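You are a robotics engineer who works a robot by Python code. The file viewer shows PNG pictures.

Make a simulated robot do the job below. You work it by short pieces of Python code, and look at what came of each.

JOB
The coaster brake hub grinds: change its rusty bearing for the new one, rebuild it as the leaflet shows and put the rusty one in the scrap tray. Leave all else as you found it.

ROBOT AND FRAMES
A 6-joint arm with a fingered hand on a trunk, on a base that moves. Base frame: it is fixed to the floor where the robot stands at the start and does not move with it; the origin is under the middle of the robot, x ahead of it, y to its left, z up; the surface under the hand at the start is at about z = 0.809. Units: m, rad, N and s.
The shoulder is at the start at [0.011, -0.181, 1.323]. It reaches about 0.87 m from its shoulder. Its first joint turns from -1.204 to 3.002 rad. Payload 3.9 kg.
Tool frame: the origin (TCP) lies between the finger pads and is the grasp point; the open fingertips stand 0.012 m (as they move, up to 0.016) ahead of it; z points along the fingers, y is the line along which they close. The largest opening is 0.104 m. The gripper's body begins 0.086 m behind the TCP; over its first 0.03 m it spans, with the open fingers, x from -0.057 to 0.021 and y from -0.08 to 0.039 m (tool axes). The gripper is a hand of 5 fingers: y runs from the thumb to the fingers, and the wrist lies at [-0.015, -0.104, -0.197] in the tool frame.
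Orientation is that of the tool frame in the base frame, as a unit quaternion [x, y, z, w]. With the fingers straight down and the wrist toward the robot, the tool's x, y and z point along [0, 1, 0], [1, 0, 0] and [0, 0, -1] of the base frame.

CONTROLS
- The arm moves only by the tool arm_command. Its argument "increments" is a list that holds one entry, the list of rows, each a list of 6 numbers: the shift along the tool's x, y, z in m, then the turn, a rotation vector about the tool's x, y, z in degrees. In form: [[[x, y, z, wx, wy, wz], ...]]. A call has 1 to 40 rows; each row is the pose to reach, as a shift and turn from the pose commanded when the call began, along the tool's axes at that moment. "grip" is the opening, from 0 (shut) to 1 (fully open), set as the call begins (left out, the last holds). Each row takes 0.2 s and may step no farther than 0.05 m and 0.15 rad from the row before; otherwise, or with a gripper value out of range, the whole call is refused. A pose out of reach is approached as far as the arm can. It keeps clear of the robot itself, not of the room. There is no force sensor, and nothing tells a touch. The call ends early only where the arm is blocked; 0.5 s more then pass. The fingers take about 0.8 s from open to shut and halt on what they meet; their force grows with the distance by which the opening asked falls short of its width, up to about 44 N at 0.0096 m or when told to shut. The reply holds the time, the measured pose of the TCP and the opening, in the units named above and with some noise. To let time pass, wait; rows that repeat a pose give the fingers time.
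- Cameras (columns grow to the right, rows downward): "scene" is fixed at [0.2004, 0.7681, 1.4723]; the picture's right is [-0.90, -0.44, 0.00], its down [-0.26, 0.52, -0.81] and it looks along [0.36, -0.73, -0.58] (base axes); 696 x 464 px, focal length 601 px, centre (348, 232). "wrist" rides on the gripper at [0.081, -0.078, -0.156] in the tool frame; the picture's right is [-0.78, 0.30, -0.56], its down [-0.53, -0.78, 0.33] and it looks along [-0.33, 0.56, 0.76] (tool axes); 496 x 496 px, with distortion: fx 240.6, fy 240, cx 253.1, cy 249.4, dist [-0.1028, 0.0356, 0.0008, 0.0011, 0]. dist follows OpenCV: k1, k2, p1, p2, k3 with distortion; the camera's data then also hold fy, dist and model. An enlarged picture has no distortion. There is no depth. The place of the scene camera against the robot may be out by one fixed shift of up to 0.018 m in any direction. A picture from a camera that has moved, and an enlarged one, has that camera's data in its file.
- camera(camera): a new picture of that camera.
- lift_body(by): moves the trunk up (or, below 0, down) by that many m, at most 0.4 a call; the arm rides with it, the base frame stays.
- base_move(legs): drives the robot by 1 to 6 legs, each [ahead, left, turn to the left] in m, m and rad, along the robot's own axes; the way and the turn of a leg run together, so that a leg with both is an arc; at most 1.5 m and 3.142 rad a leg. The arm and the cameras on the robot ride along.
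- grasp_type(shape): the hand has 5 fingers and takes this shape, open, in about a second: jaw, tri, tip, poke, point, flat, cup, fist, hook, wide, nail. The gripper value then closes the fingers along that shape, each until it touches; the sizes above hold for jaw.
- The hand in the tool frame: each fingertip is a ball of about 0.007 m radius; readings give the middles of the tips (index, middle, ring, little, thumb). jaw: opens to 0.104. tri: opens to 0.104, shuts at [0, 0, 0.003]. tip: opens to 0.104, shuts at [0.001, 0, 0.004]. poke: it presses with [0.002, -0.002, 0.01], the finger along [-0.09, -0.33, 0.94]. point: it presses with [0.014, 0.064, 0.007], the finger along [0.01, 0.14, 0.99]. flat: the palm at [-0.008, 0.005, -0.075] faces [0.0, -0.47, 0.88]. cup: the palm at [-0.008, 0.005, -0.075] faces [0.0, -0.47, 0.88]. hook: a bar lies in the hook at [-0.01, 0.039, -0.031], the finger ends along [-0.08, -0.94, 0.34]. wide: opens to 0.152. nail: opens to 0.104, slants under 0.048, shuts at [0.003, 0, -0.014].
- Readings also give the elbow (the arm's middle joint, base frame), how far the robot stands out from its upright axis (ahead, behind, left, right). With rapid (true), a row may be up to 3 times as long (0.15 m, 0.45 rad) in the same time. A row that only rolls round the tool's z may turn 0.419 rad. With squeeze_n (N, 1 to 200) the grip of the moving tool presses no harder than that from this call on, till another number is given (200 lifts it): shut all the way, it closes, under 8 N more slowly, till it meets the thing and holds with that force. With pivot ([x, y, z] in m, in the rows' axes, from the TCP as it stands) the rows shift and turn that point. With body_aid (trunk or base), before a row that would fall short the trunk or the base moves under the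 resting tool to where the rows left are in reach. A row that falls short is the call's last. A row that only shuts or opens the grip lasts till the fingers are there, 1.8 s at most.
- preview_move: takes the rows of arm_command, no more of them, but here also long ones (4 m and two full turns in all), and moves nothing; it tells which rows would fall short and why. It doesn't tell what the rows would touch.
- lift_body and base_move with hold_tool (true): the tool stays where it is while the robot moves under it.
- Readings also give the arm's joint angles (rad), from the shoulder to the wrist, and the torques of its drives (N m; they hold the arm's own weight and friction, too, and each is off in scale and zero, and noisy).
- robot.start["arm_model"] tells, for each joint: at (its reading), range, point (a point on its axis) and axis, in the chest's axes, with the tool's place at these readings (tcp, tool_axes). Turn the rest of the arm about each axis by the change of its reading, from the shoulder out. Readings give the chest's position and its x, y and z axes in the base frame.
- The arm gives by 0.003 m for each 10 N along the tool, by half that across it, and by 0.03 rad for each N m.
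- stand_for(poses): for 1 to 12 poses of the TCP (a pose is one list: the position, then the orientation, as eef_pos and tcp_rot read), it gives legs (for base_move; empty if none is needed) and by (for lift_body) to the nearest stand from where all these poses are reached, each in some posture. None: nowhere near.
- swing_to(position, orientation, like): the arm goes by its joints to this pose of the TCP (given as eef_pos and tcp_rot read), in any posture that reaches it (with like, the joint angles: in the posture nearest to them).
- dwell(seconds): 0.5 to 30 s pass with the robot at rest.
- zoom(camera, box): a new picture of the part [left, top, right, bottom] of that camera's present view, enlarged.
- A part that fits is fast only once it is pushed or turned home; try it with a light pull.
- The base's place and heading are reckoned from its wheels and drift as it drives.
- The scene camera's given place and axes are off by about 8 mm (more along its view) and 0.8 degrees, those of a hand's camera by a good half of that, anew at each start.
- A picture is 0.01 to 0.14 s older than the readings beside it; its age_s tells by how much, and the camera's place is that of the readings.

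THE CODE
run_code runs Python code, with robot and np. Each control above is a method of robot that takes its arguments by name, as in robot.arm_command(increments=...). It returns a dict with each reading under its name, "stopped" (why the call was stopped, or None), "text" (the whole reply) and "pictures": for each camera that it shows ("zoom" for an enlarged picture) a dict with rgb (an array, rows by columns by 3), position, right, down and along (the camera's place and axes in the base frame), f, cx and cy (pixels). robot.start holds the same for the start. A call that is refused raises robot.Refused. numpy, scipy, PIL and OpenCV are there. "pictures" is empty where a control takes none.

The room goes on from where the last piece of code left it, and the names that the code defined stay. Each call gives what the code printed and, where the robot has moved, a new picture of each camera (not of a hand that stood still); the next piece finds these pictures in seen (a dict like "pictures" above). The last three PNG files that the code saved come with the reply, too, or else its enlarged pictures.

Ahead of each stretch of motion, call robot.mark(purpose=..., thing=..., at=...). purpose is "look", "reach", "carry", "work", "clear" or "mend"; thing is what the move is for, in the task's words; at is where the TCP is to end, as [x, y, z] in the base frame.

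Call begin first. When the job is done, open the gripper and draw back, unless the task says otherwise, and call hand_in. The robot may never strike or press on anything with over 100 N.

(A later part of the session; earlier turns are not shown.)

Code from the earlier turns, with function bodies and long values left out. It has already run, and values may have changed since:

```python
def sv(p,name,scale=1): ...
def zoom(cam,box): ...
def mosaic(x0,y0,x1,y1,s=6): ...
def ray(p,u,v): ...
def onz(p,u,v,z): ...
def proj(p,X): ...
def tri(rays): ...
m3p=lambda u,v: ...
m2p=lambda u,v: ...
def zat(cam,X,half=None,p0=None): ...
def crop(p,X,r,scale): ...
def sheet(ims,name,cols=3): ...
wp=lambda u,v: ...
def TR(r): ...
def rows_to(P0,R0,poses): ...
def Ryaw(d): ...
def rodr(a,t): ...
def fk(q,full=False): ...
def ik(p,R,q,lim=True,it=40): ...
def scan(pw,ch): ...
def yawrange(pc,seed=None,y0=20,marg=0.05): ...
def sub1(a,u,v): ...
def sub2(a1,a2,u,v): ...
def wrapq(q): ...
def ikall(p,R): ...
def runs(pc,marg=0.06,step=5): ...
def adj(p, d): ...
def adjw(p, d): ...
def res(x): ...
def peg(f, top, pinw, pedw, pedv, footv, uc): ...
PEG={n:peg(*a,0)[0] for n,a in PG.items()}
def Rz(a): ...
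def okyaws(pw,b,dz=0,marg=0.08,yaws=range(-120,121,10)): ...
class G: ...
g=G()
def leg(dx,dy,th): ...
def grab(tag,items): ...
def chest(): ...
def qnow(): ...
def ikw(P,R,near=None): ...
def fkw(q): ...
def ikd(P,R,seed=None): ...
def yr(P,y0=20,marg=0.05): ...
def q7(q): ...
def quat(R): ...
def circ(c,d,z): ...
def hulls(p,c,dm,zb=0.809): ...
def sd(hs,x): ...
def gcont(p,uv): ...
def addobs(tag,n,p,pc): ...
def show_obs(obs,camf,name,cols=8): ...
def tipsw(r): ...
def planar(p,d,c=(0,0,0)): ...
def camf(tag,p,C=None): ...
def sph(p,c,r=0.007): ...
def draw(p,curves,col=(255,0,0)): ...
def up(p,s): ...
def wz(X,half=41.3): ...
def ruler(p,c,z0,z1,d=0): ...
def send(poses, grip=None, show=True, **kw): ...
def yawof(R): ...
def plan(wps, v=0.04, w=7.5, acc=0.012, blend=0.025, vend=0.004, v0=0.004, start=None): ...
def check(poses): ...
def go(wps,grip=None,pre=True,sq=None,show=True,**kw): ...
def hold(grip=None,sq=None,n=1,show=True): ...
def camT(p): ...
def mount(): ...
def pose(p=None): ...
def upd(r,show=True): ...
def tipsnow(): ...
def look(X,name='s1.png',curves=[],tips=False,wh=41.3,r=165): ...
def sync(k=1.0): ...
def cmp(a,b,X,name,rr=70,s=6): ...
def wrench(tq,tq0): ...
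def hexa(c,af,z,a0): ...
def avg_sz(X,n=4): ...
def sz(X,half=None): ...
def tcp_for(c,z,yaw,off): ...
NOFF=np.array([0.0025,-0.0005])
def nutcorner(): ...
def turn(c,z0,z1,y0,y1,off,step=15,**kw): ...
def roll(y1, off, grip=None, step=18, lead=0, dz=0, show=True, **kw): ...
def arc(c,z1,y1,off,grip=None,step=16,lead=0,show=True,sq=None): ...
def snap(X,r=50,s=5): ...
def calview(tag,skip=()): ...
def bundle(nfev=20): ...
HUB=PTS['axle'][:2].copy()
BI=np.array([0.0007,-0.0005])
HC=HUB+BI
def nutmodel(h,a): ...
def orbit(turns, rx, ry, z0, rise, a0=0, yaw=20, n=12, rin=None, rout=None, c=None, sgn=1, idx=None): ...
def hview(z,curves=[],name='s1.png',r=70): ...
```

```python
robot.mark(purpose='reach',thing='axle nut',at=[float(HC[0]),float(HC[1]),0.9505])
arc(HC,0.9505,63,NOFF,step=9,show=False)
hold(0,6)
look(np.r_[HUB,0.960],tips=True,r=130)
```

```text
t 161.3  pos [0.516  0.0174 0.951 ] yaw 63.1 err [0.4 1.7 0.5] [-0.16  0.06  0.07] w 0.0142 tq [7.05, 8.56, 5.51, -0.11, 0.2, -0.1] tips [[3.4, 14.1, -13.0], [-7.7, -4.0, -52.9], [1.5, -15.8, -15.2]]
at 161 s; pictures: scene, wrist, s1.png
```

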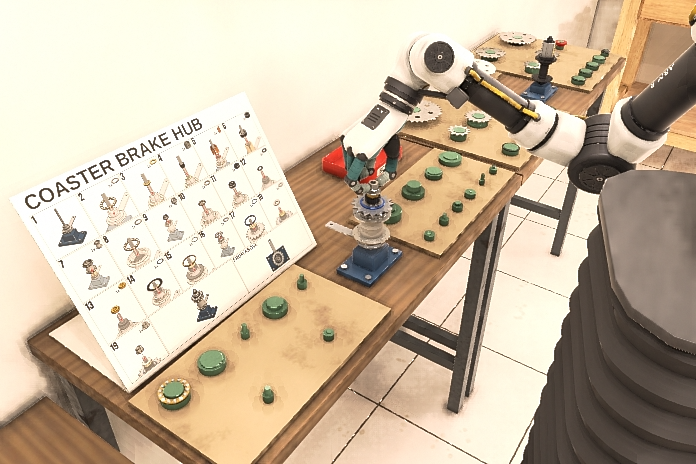

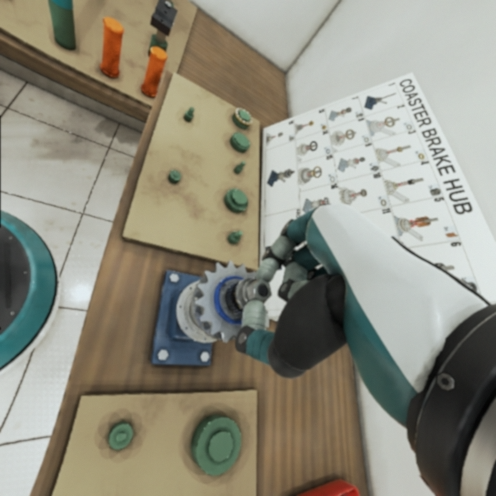

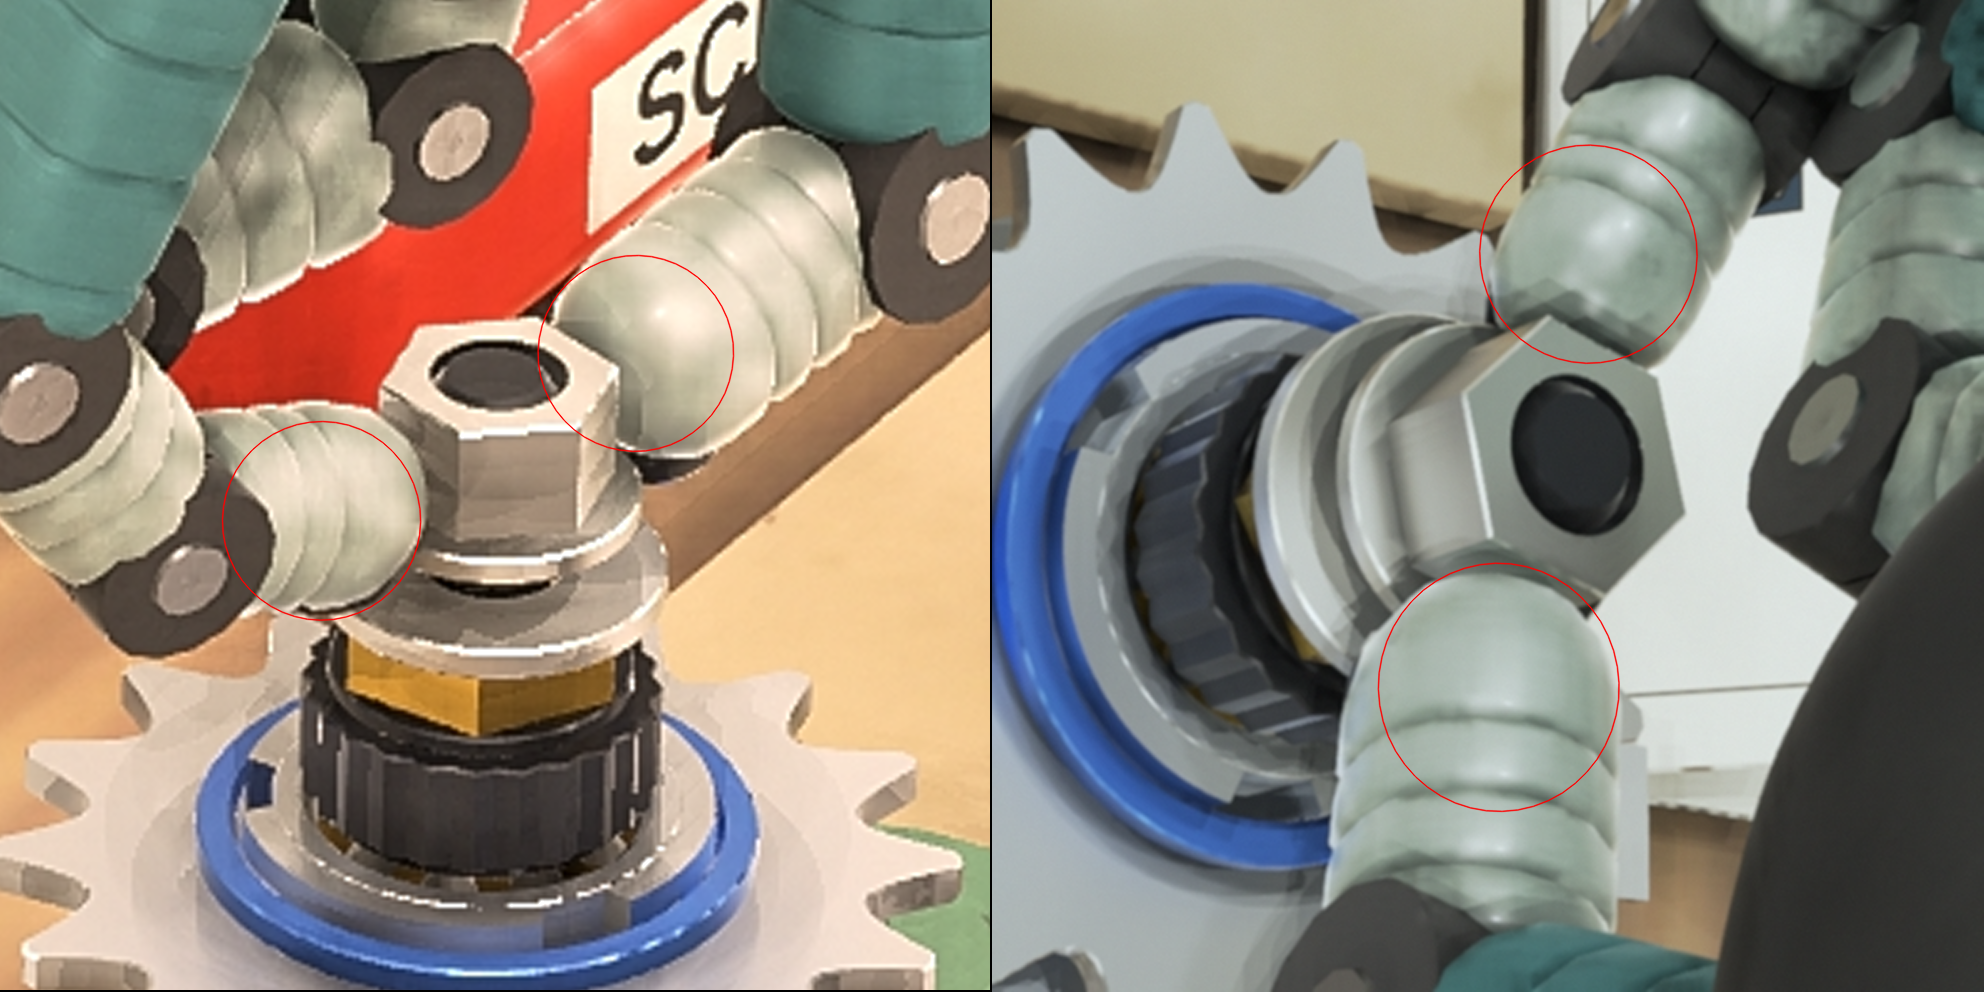

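```python
robot.mark(purpose='carry',thing='axle nut',at=[float(PEG['r2'][0]),float(PEG['r2'][1]),0.815])
arc(HC+[0.0002,0.0005],0.9590,67,NOFF,step=1.3)
look(np.r_[HUB,0.966],tips=True,r=130)
```

```text
t 162.4  pos [0.515  0.0173 0.9576] yaw 66.8 err [-0.9  0.9 -1.4] [-0.02  0.36 -0.22] w 0.0136 tq [7.74, 8.66, 6.73, 0.3, 0.27, -0.03] tips [[2.9, 13.9, -12.8], [-8.3, -3.1, -55.7], [1.5, -15.8, -15.2]]
at 162 s; pictures: scene, wrist, s1.png
```

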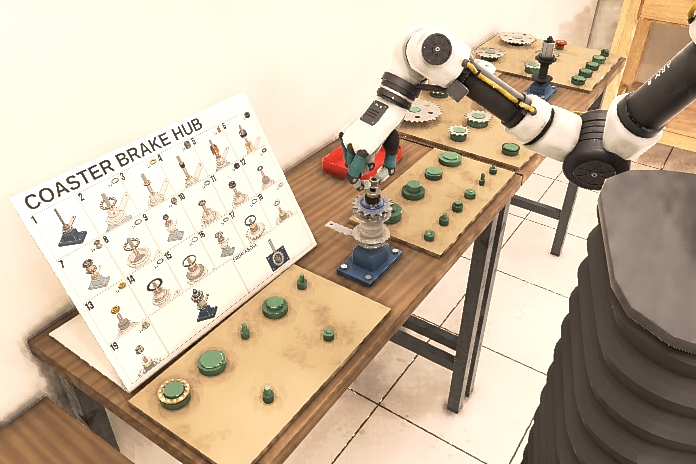

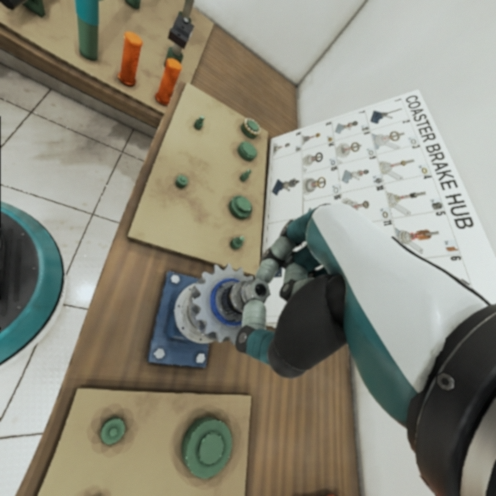

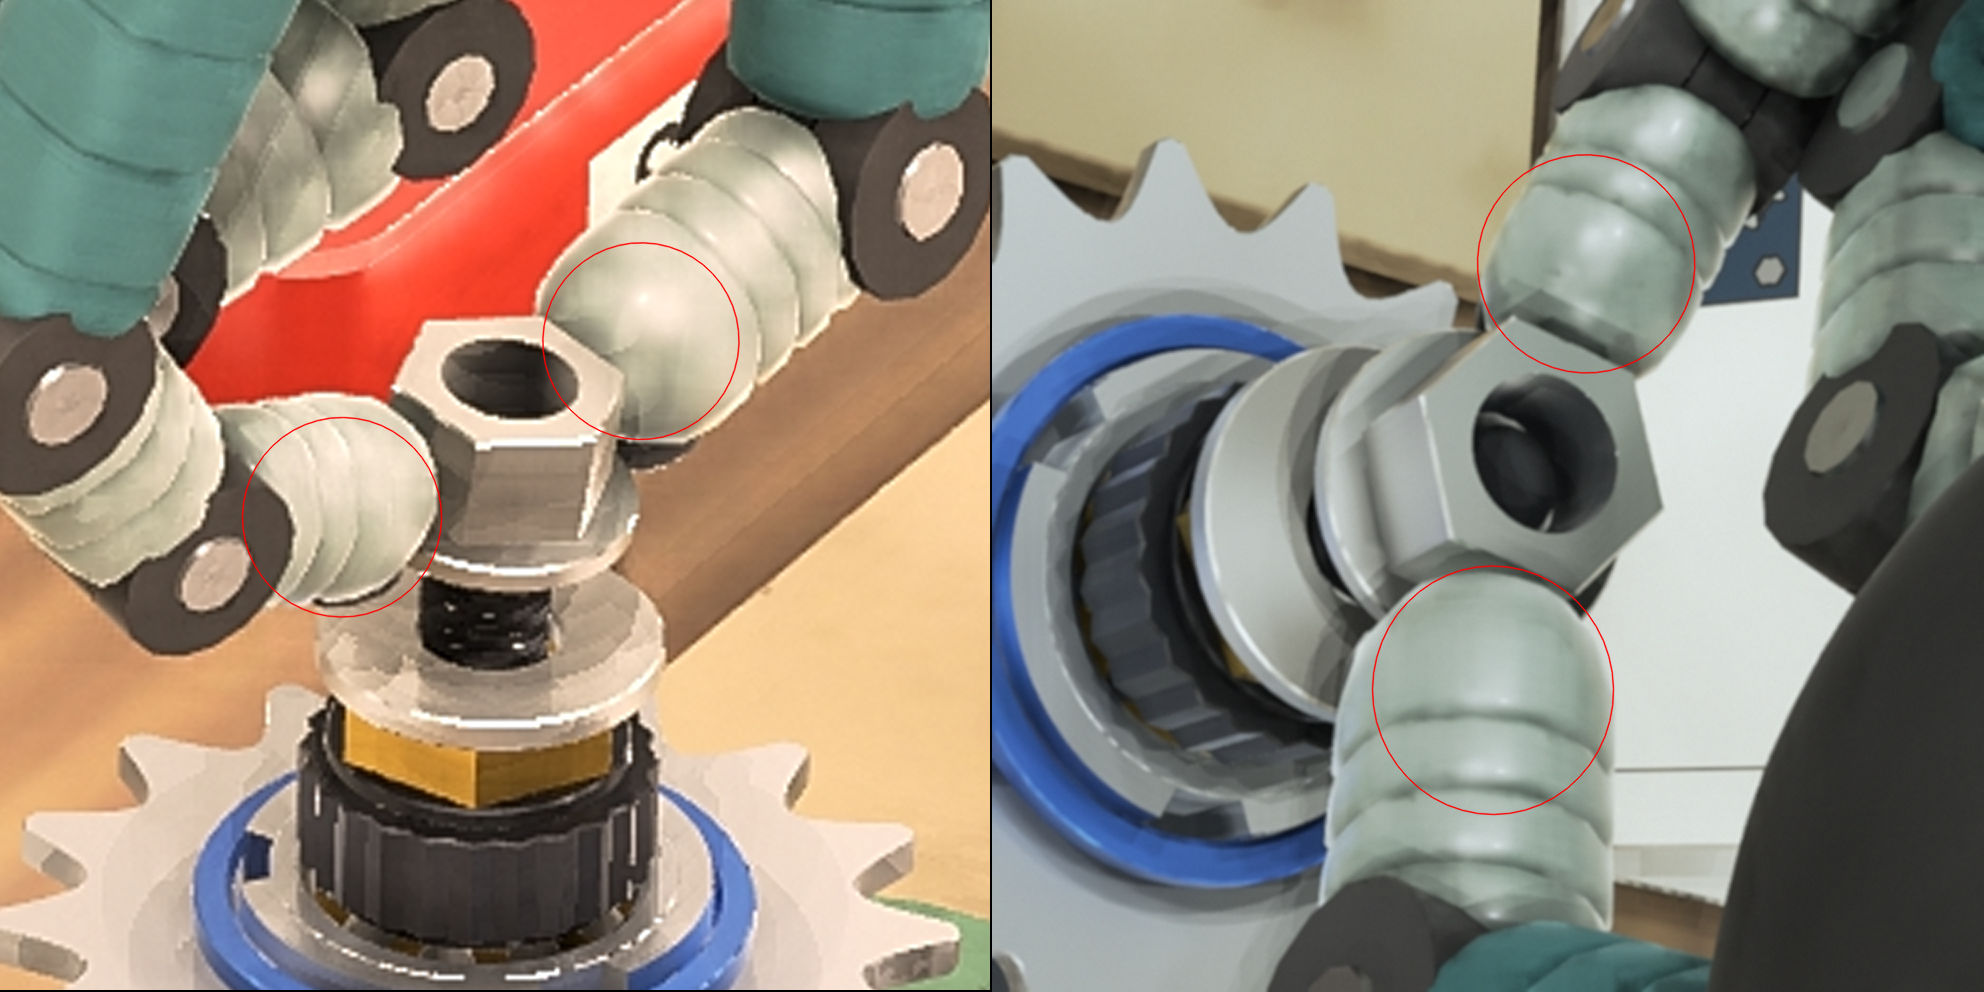

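```python
c=np.array(PEG['r2'][:2])+BI
t=tcp_for(c,0.833,20,NOFF)
h=tcp_for(HC+[0.0008,0.0002],0.966,67,NOFF)
go([(*h,67,0.004),(h[0],h[1],0.985,66,0.012),(0.483,-0.045,0.980,50),(t[0],t[1],0.875,20),(*t,20,0.02)],v0=0.002,blend=0.03)
Xp=np.r_[PEG['r2'][:2],0.835]
look(Xp,tips=True,r=130,curves=[circ(PEG['r2'][:2],0.0074,0.8321),circ(PEG['r2'][:2],0.019,0.8195)])
```

```text
t 165.9  pos [ 0.4372 -0.1542  0.833 ] yaw 20.1 err [ 0.7 -0.3  0. ] [0.03 0.27 0.07] w 0.0136 tq [1.9, 14.61, 6.03, -0.92, 0.75, -0.04] tips [[2.9, 13.9, -12.8], [-8.3, -3.1, -55.7], [1.5, -15.8, -15.2]]
at 166 s; pictures: scene, wrist, s1.png
```

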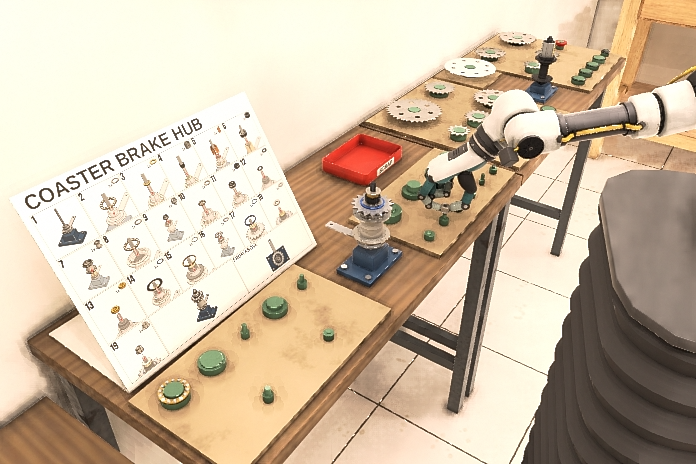

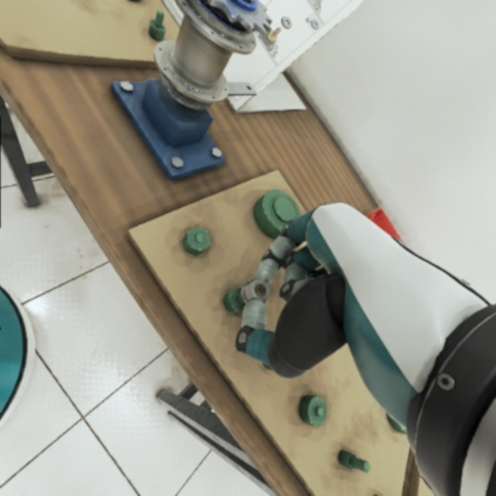

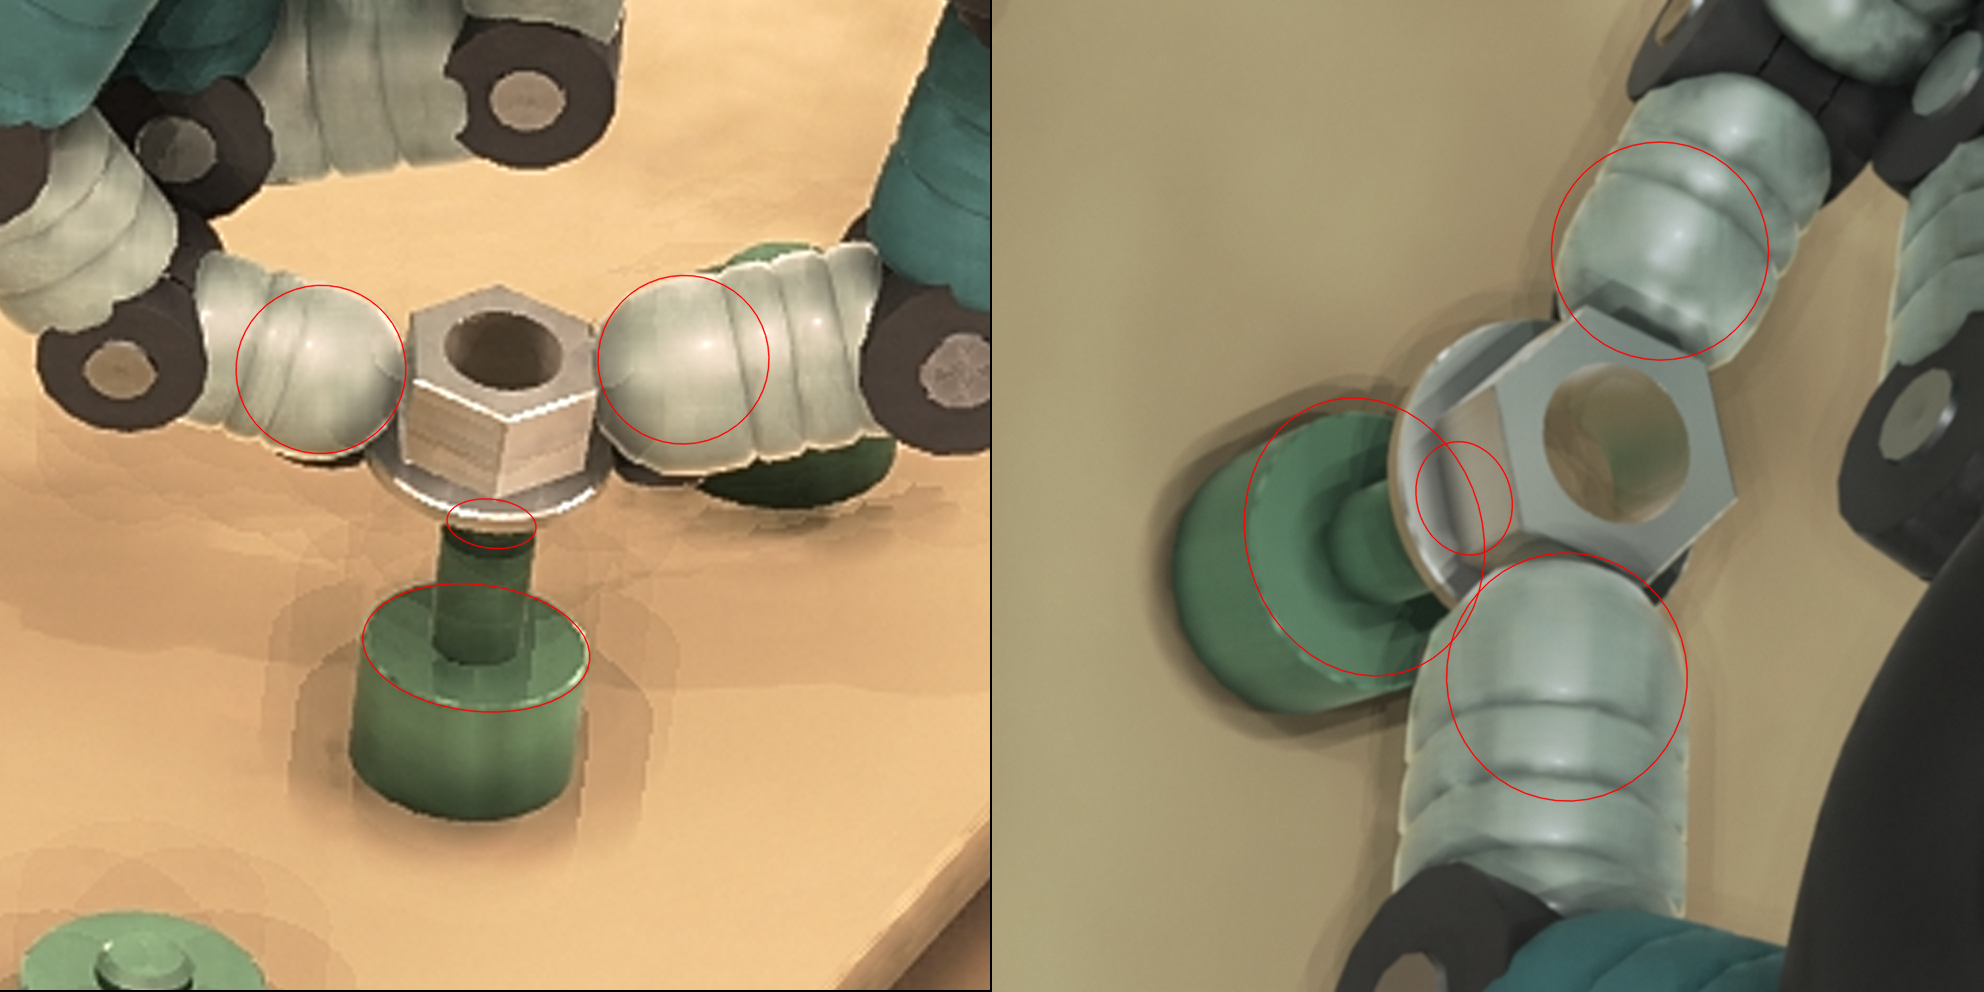

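```python
def shiftcam(p,X,uv):
    o,d=ray(p,*uv);e=(X-o)-d*((X-o)@d);q=dict(p);q['position']=np.array(p['position'])+e;return q,e
def tri2(a,b,ref=None,W=991):
    S,w=g.views
    if ref is not None:
        X,ra,rb=ref
        if ra is not None:S,e=shiftcam(S,np.array(X),ra);print('S shift',(e*1e3).round(1))
        if rb is not None:w,e=shiftcam(w,np.array(X),(rb[0]-W,rb[1]));print('w shift',(e*1e3).round(1))
    X,res=tri([ray(S,*a),ray(w,b[0]-W,b[1])]);return X,np.round(np.array(res)*1e3,2),S,w
print(g.views[0]['rgb'].shape,g.views[1]['rgb'].shape)
ref=(np.r_[PEG['r2'][:2],0.8195],(476,646),(1368,550))
Xt,res,S_,w_=tri2((503,350),(1616,443),ref);print(Xt,res,(Xt[:2]-PEG['r2'][:2])*1e3,'tool',g.R.T@(Xt-g.P)*1e3)
def tcirc(C,d,n,h=0,N=48):
    n=np.array(n,float);n/=np.linalg.norm(n);a=np.cross(n,[1,0,0]);a/=np.linalg.norm(a);b=np.cross(n,a);t=np.linspace(0,2*np.pi,N,endpoint=False)
    return np.array(C)+h*n+d/2*(np.outer(np.cos(t),a)+np.outer(np.sin(t),b))
n=np.array([0,0,1.])+g.R@[0.1,0,0]
cs=[tcirc(Xt,0.0097,n),tcirc(Xt,0.021,n,-0.009),tcirc(Xt,0.021,n,-0.0108)]
sheet([draw(S_,cs,(0,0,255)),draw(w_,cs,(0,0,255))],'s1.png')
```

```text
(990, 990, 3) (992, 992, 3)
S shift [-0.  0. -0.]
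w shift [0.6 0.8 0.1]
[ 0.4351 -0.1506  0.8496] [0.03 0.03] [0.5931 0.6862] tool [  3.6512  -0.1948 -16.5709]
at 166 s; pictures: s1.png
```

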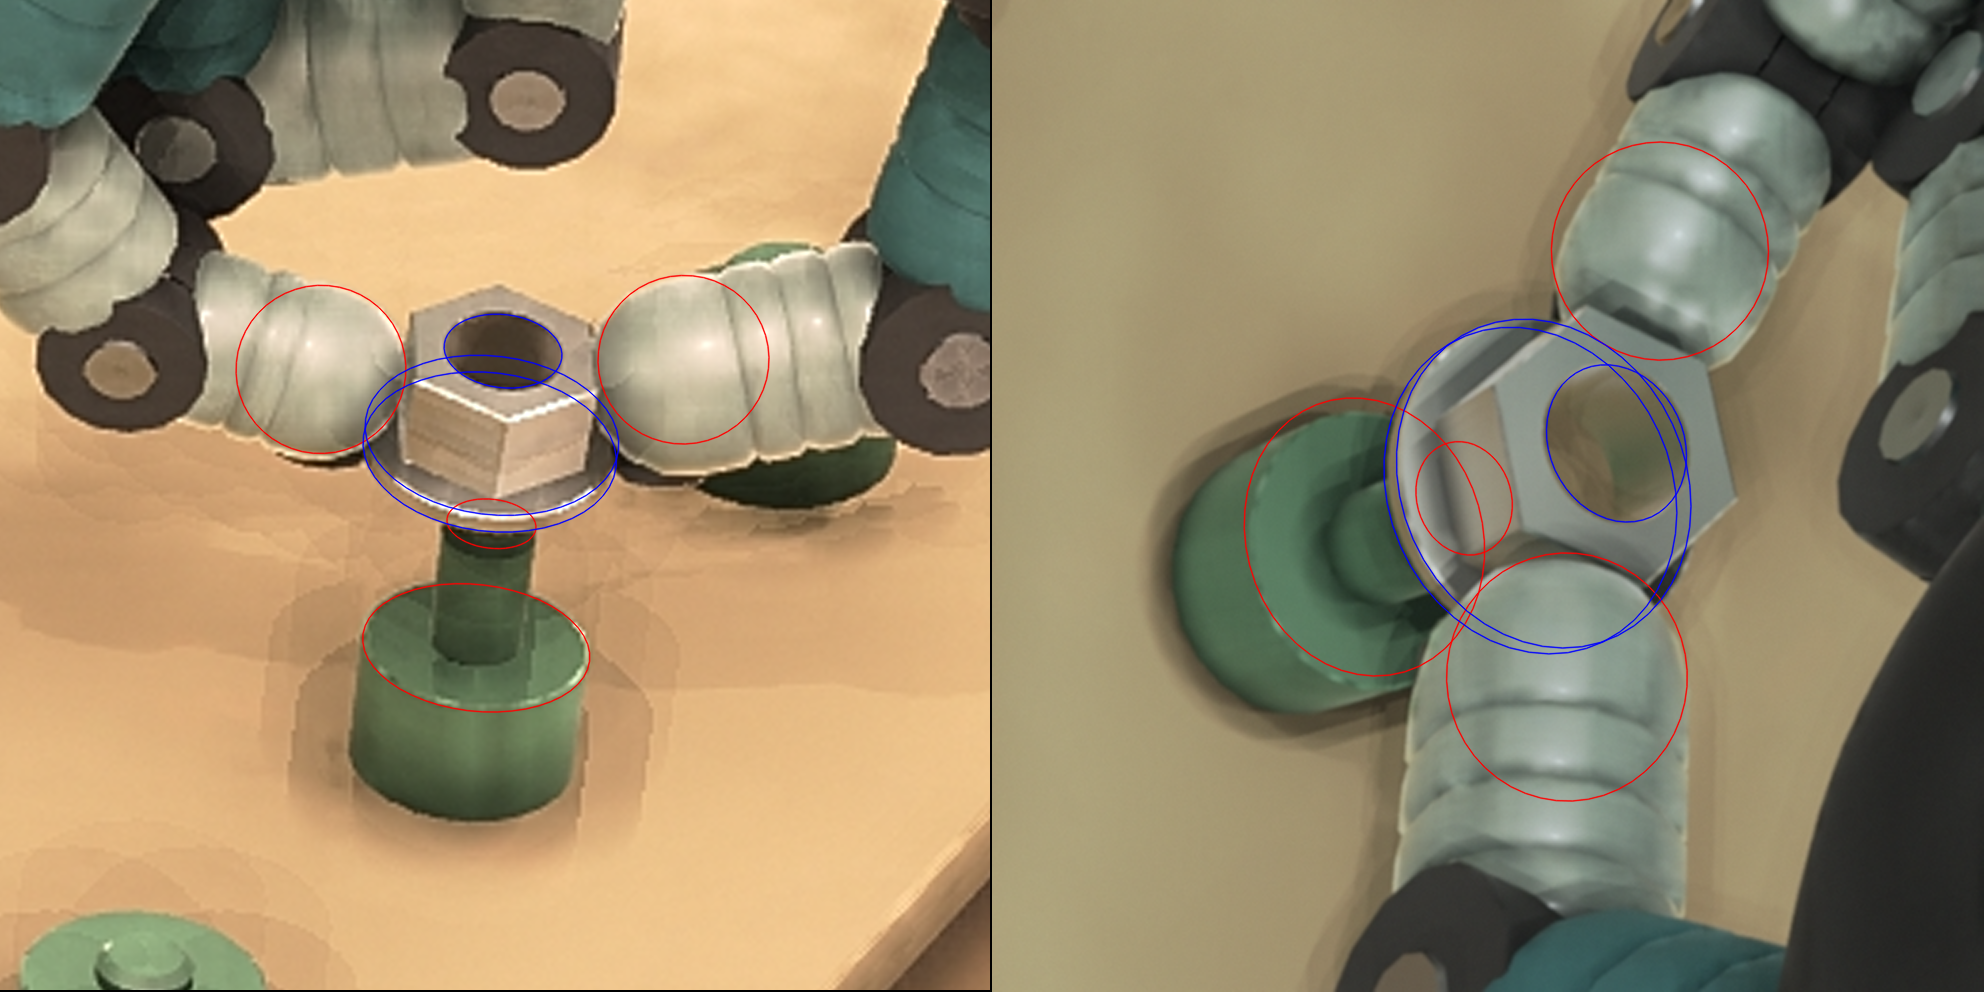

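```python
t=g.P+[-0.0009,0.0002,0];t[2]=0.8148
robot.mark(purpose='carry',thing='axle nut',at=t.tolist())
go([(t[0],t[1],0.829,20,0.004),(*t,20,0.005)],blend=0.002,v0=0.002,vend=0.002)
look(np.r_[PEG['r2'][:2],0.825],tips=False,r=130)
```

```text
t 167.0  pos [ 0.436  -0.1519  0.8154] yaw 20.1 err [0.3 1.8 0.6] [0.14 0.31 0.15] w 0.0136 tq [1.25, 12.44, 5.2, -0.4, 0.55, 0.0] tips [[2.9, 13.9, -12.8], [-8.3, -3.1, -55.7], [1.5, -15.8, -15.2]]
at 167 s; pictures: scene, wrist, s1.png
```

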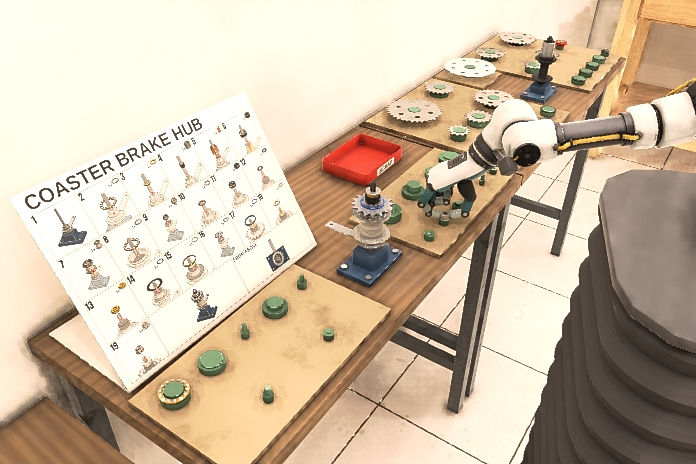

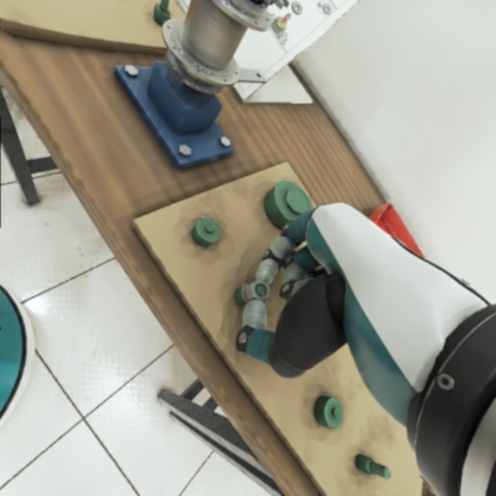

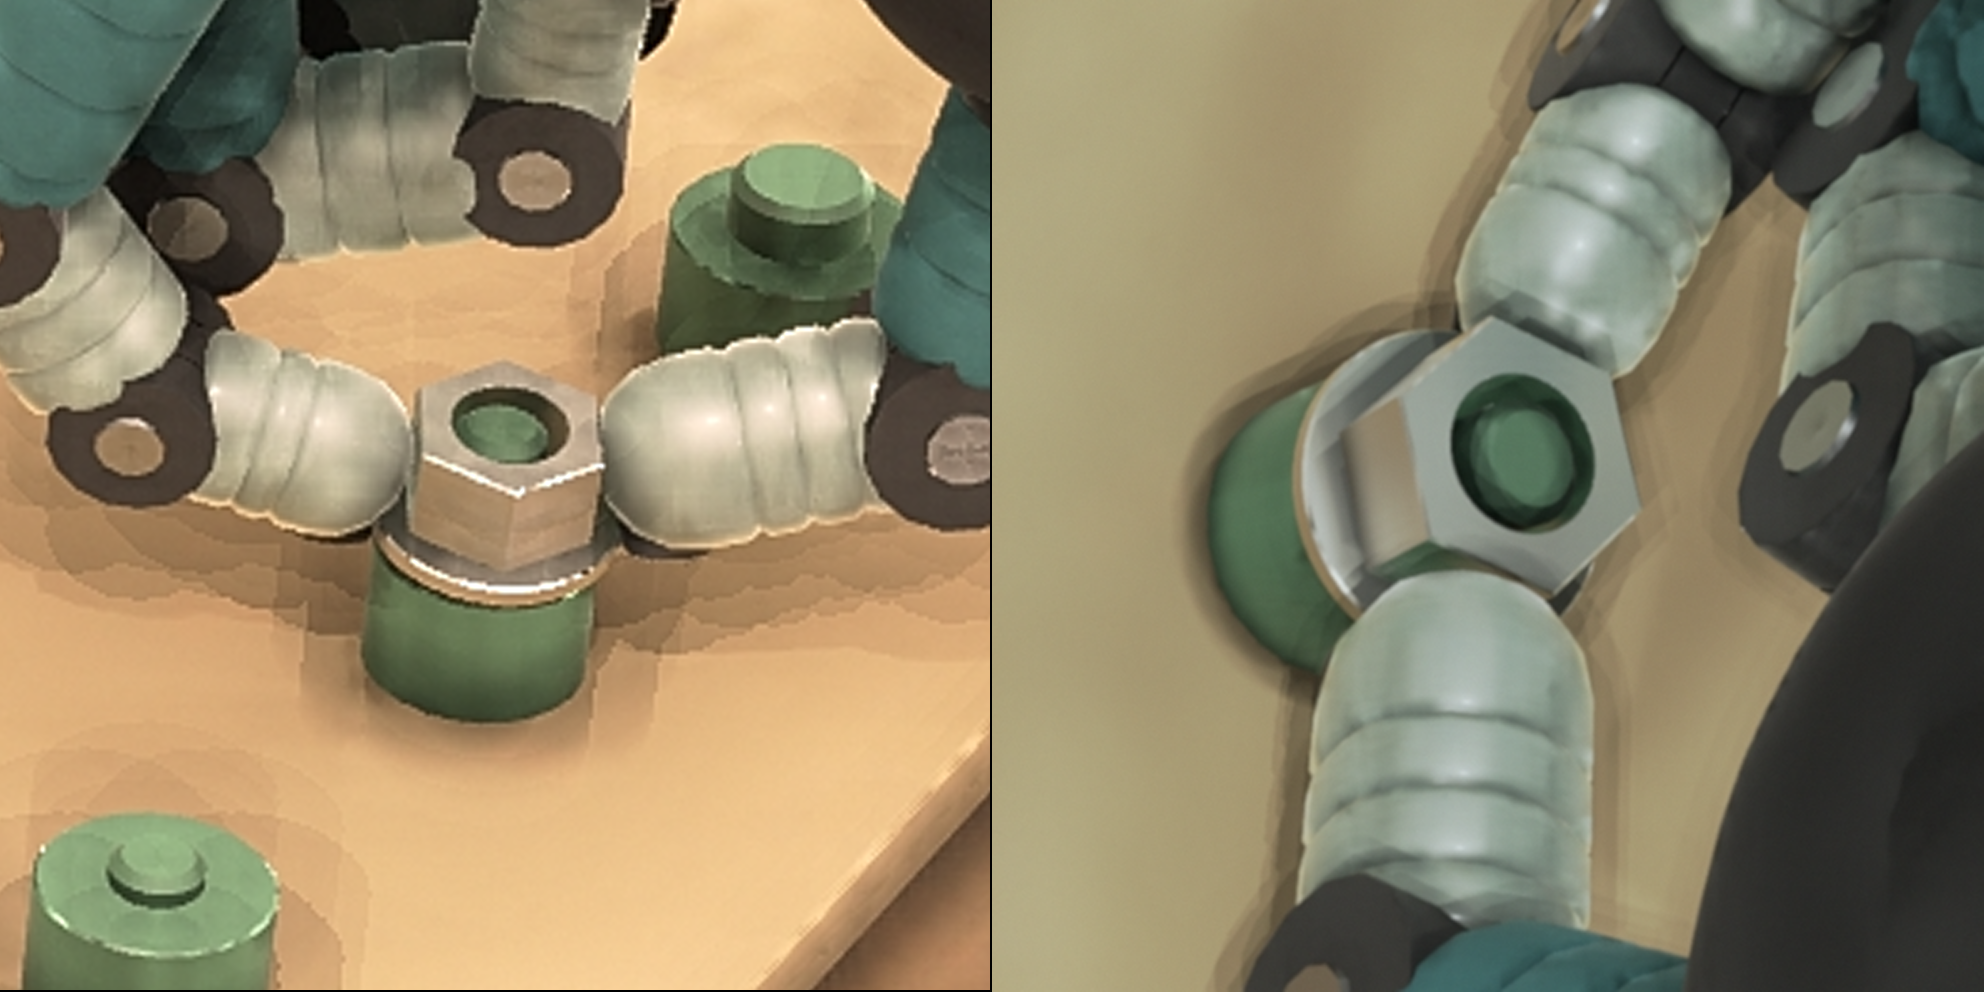

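```python
def leave(grip,wps,lead=2,**kw):
    ps=plan(wps,**kw);c=check(ps)
    if c and 'row' in str(c)[:6]:print('PREVIEW',c);raise RuntimeError('short')
    return send([(g.P,g.R)]*lead+ps,grip)
robot.mark(purpose='clear',thing='axle nut',at=[g.P[0],g.P[1],0.86])
hold(0.31,show=False)
t=tcp_for(HC,0.9462,20,NOFF)
robot.mark(purpose='reach',thing='steel washer',at=t.tolist())
go([(g.P[0],g.P[1],0.875,20),(0.478,-0.052,0.985,20),(t[0],t[1],0.985,20),(*t,20,0.012)],blend=0.025)
look(np.r_[HUB,0.953],tips=True,r=130)
```

```text
t 172.1  pos [0.5148 0.0156 0.9461] yaw 20.1 err [ 0.3  1.3 -0.1] [0.08 0.17 0.08] w 0.0316 tq [6.6, 4.76, 6.72, -0.53, 0.99, -0.06] tips [[1.5, 23.3, -13.4], [-7.6, -3.7, -46.6], [2.1, -24.9, -15.2]]
at 172 s; pictures: scene, wrist, s1.png
```

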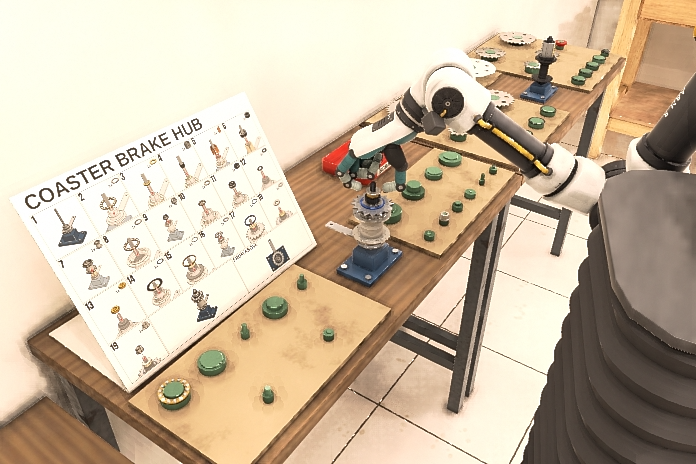

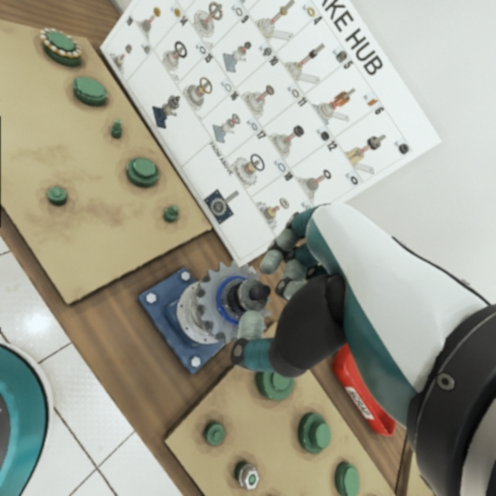

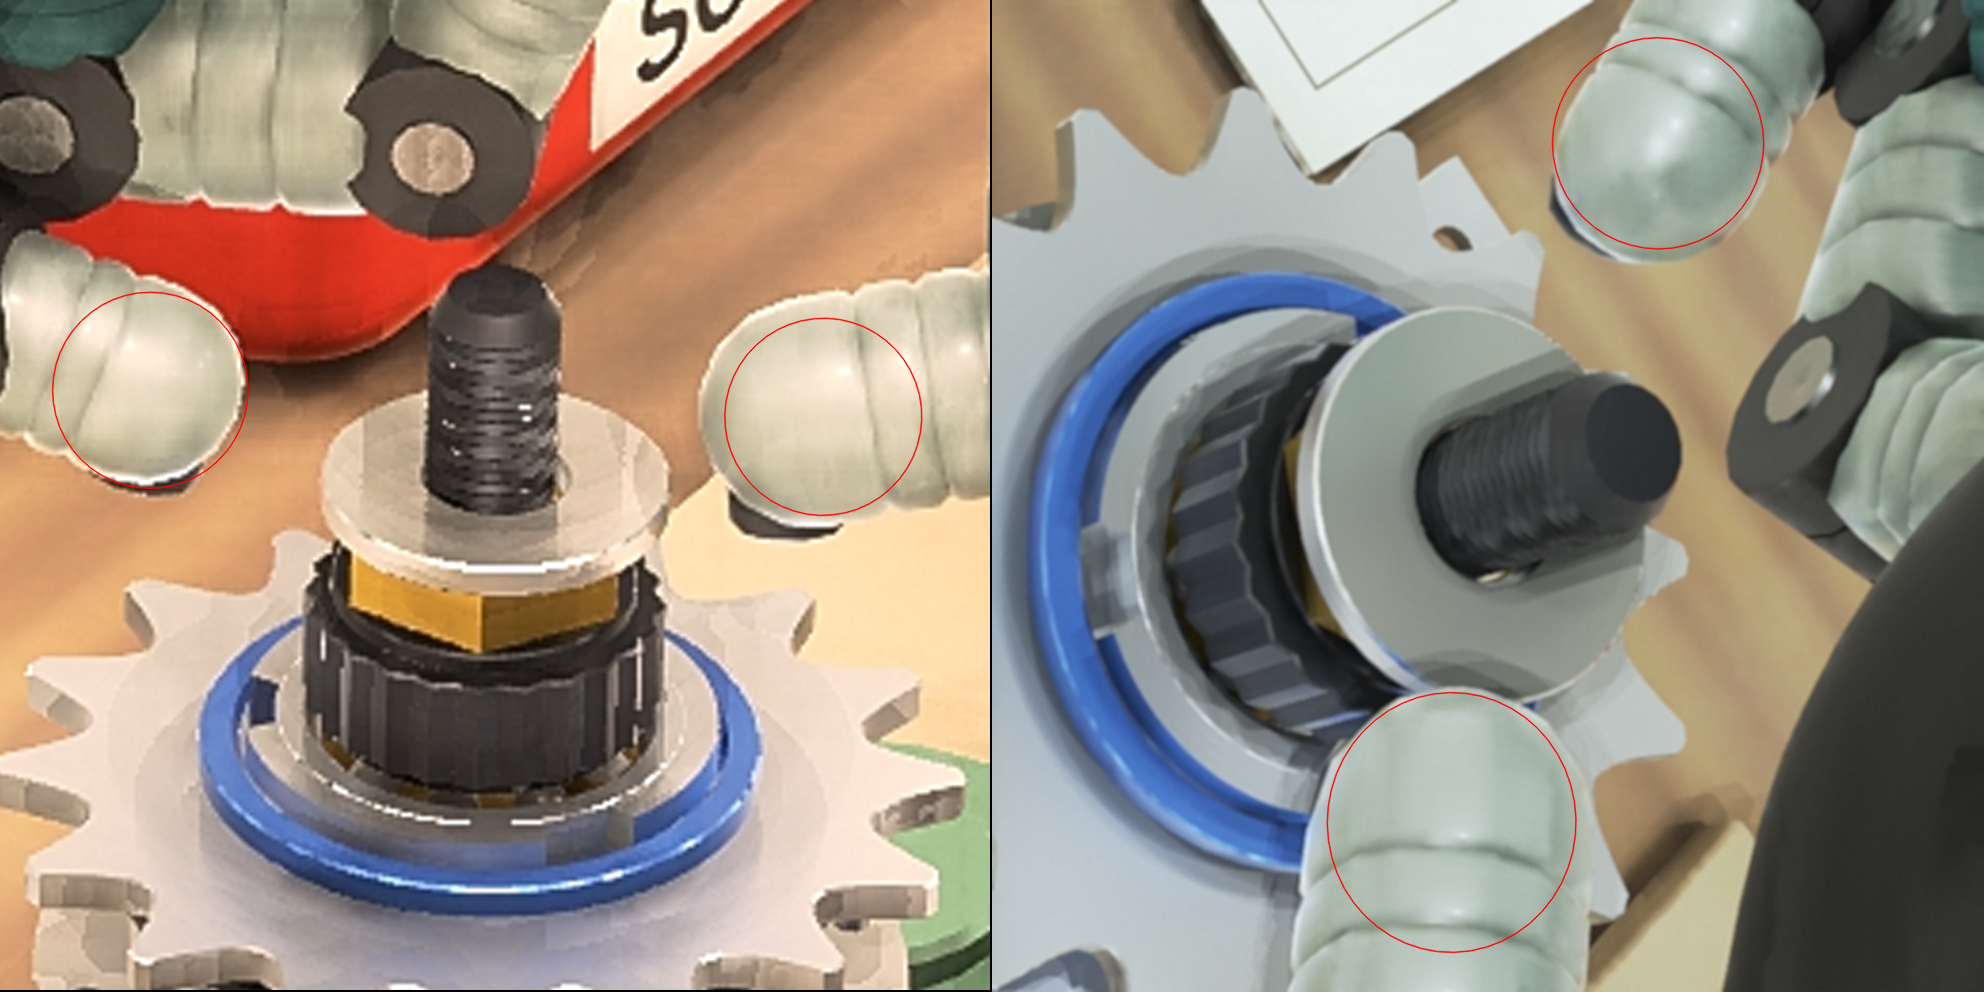

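```python
t=g.P+[0,-0.0003,-0.0011]
send([(t,g.R)],show=False)
hold(0,5)
look(np.r_[HUB,0.953],tips=True,r=130,name='s1.png')
robot.mark(purpose='carry',thing='steel washer',at=[float(PEG['r4'][0]),float(PEG['r4'][1]),0.815])
go([(t[0],t[1],0.9545,20,0.004)],v0=0.002,vend=0.002)
look(np.r_[HUB,0.960],tips=True,r=130,name='s2.png')
```

```text
t 174.4  pos [0.5135 0.0151 0.9464] yaw 19.9 err [-1.   1.1  1.3] [ 0.05  0.17 -0.05] w 0.0183 tq [6.08, 3.44, 5.96, -0.52, 0.28, -0.14] tips [[2.7, 16.4, -12.9], [-8.4, -4.3, -52.6], [3.3, -19.3, -14.8]]
t 175.5  pos [0.5131 0.0158 0.9545] yaw 20.0 err [-1.4  1.8 -0. ] [0.04 0.33 0.01] w 0.0177 tq [6.76, 2.72, 7.29, -0.13, 0.61, -0.06] tips [[2.7, 16.4, -12.9], [-7.7, -3.5, -56.8], [1.8, -18.4, -14.5]]
at 176 s; pictures: scene, wrist, s1.png, s2.png
```

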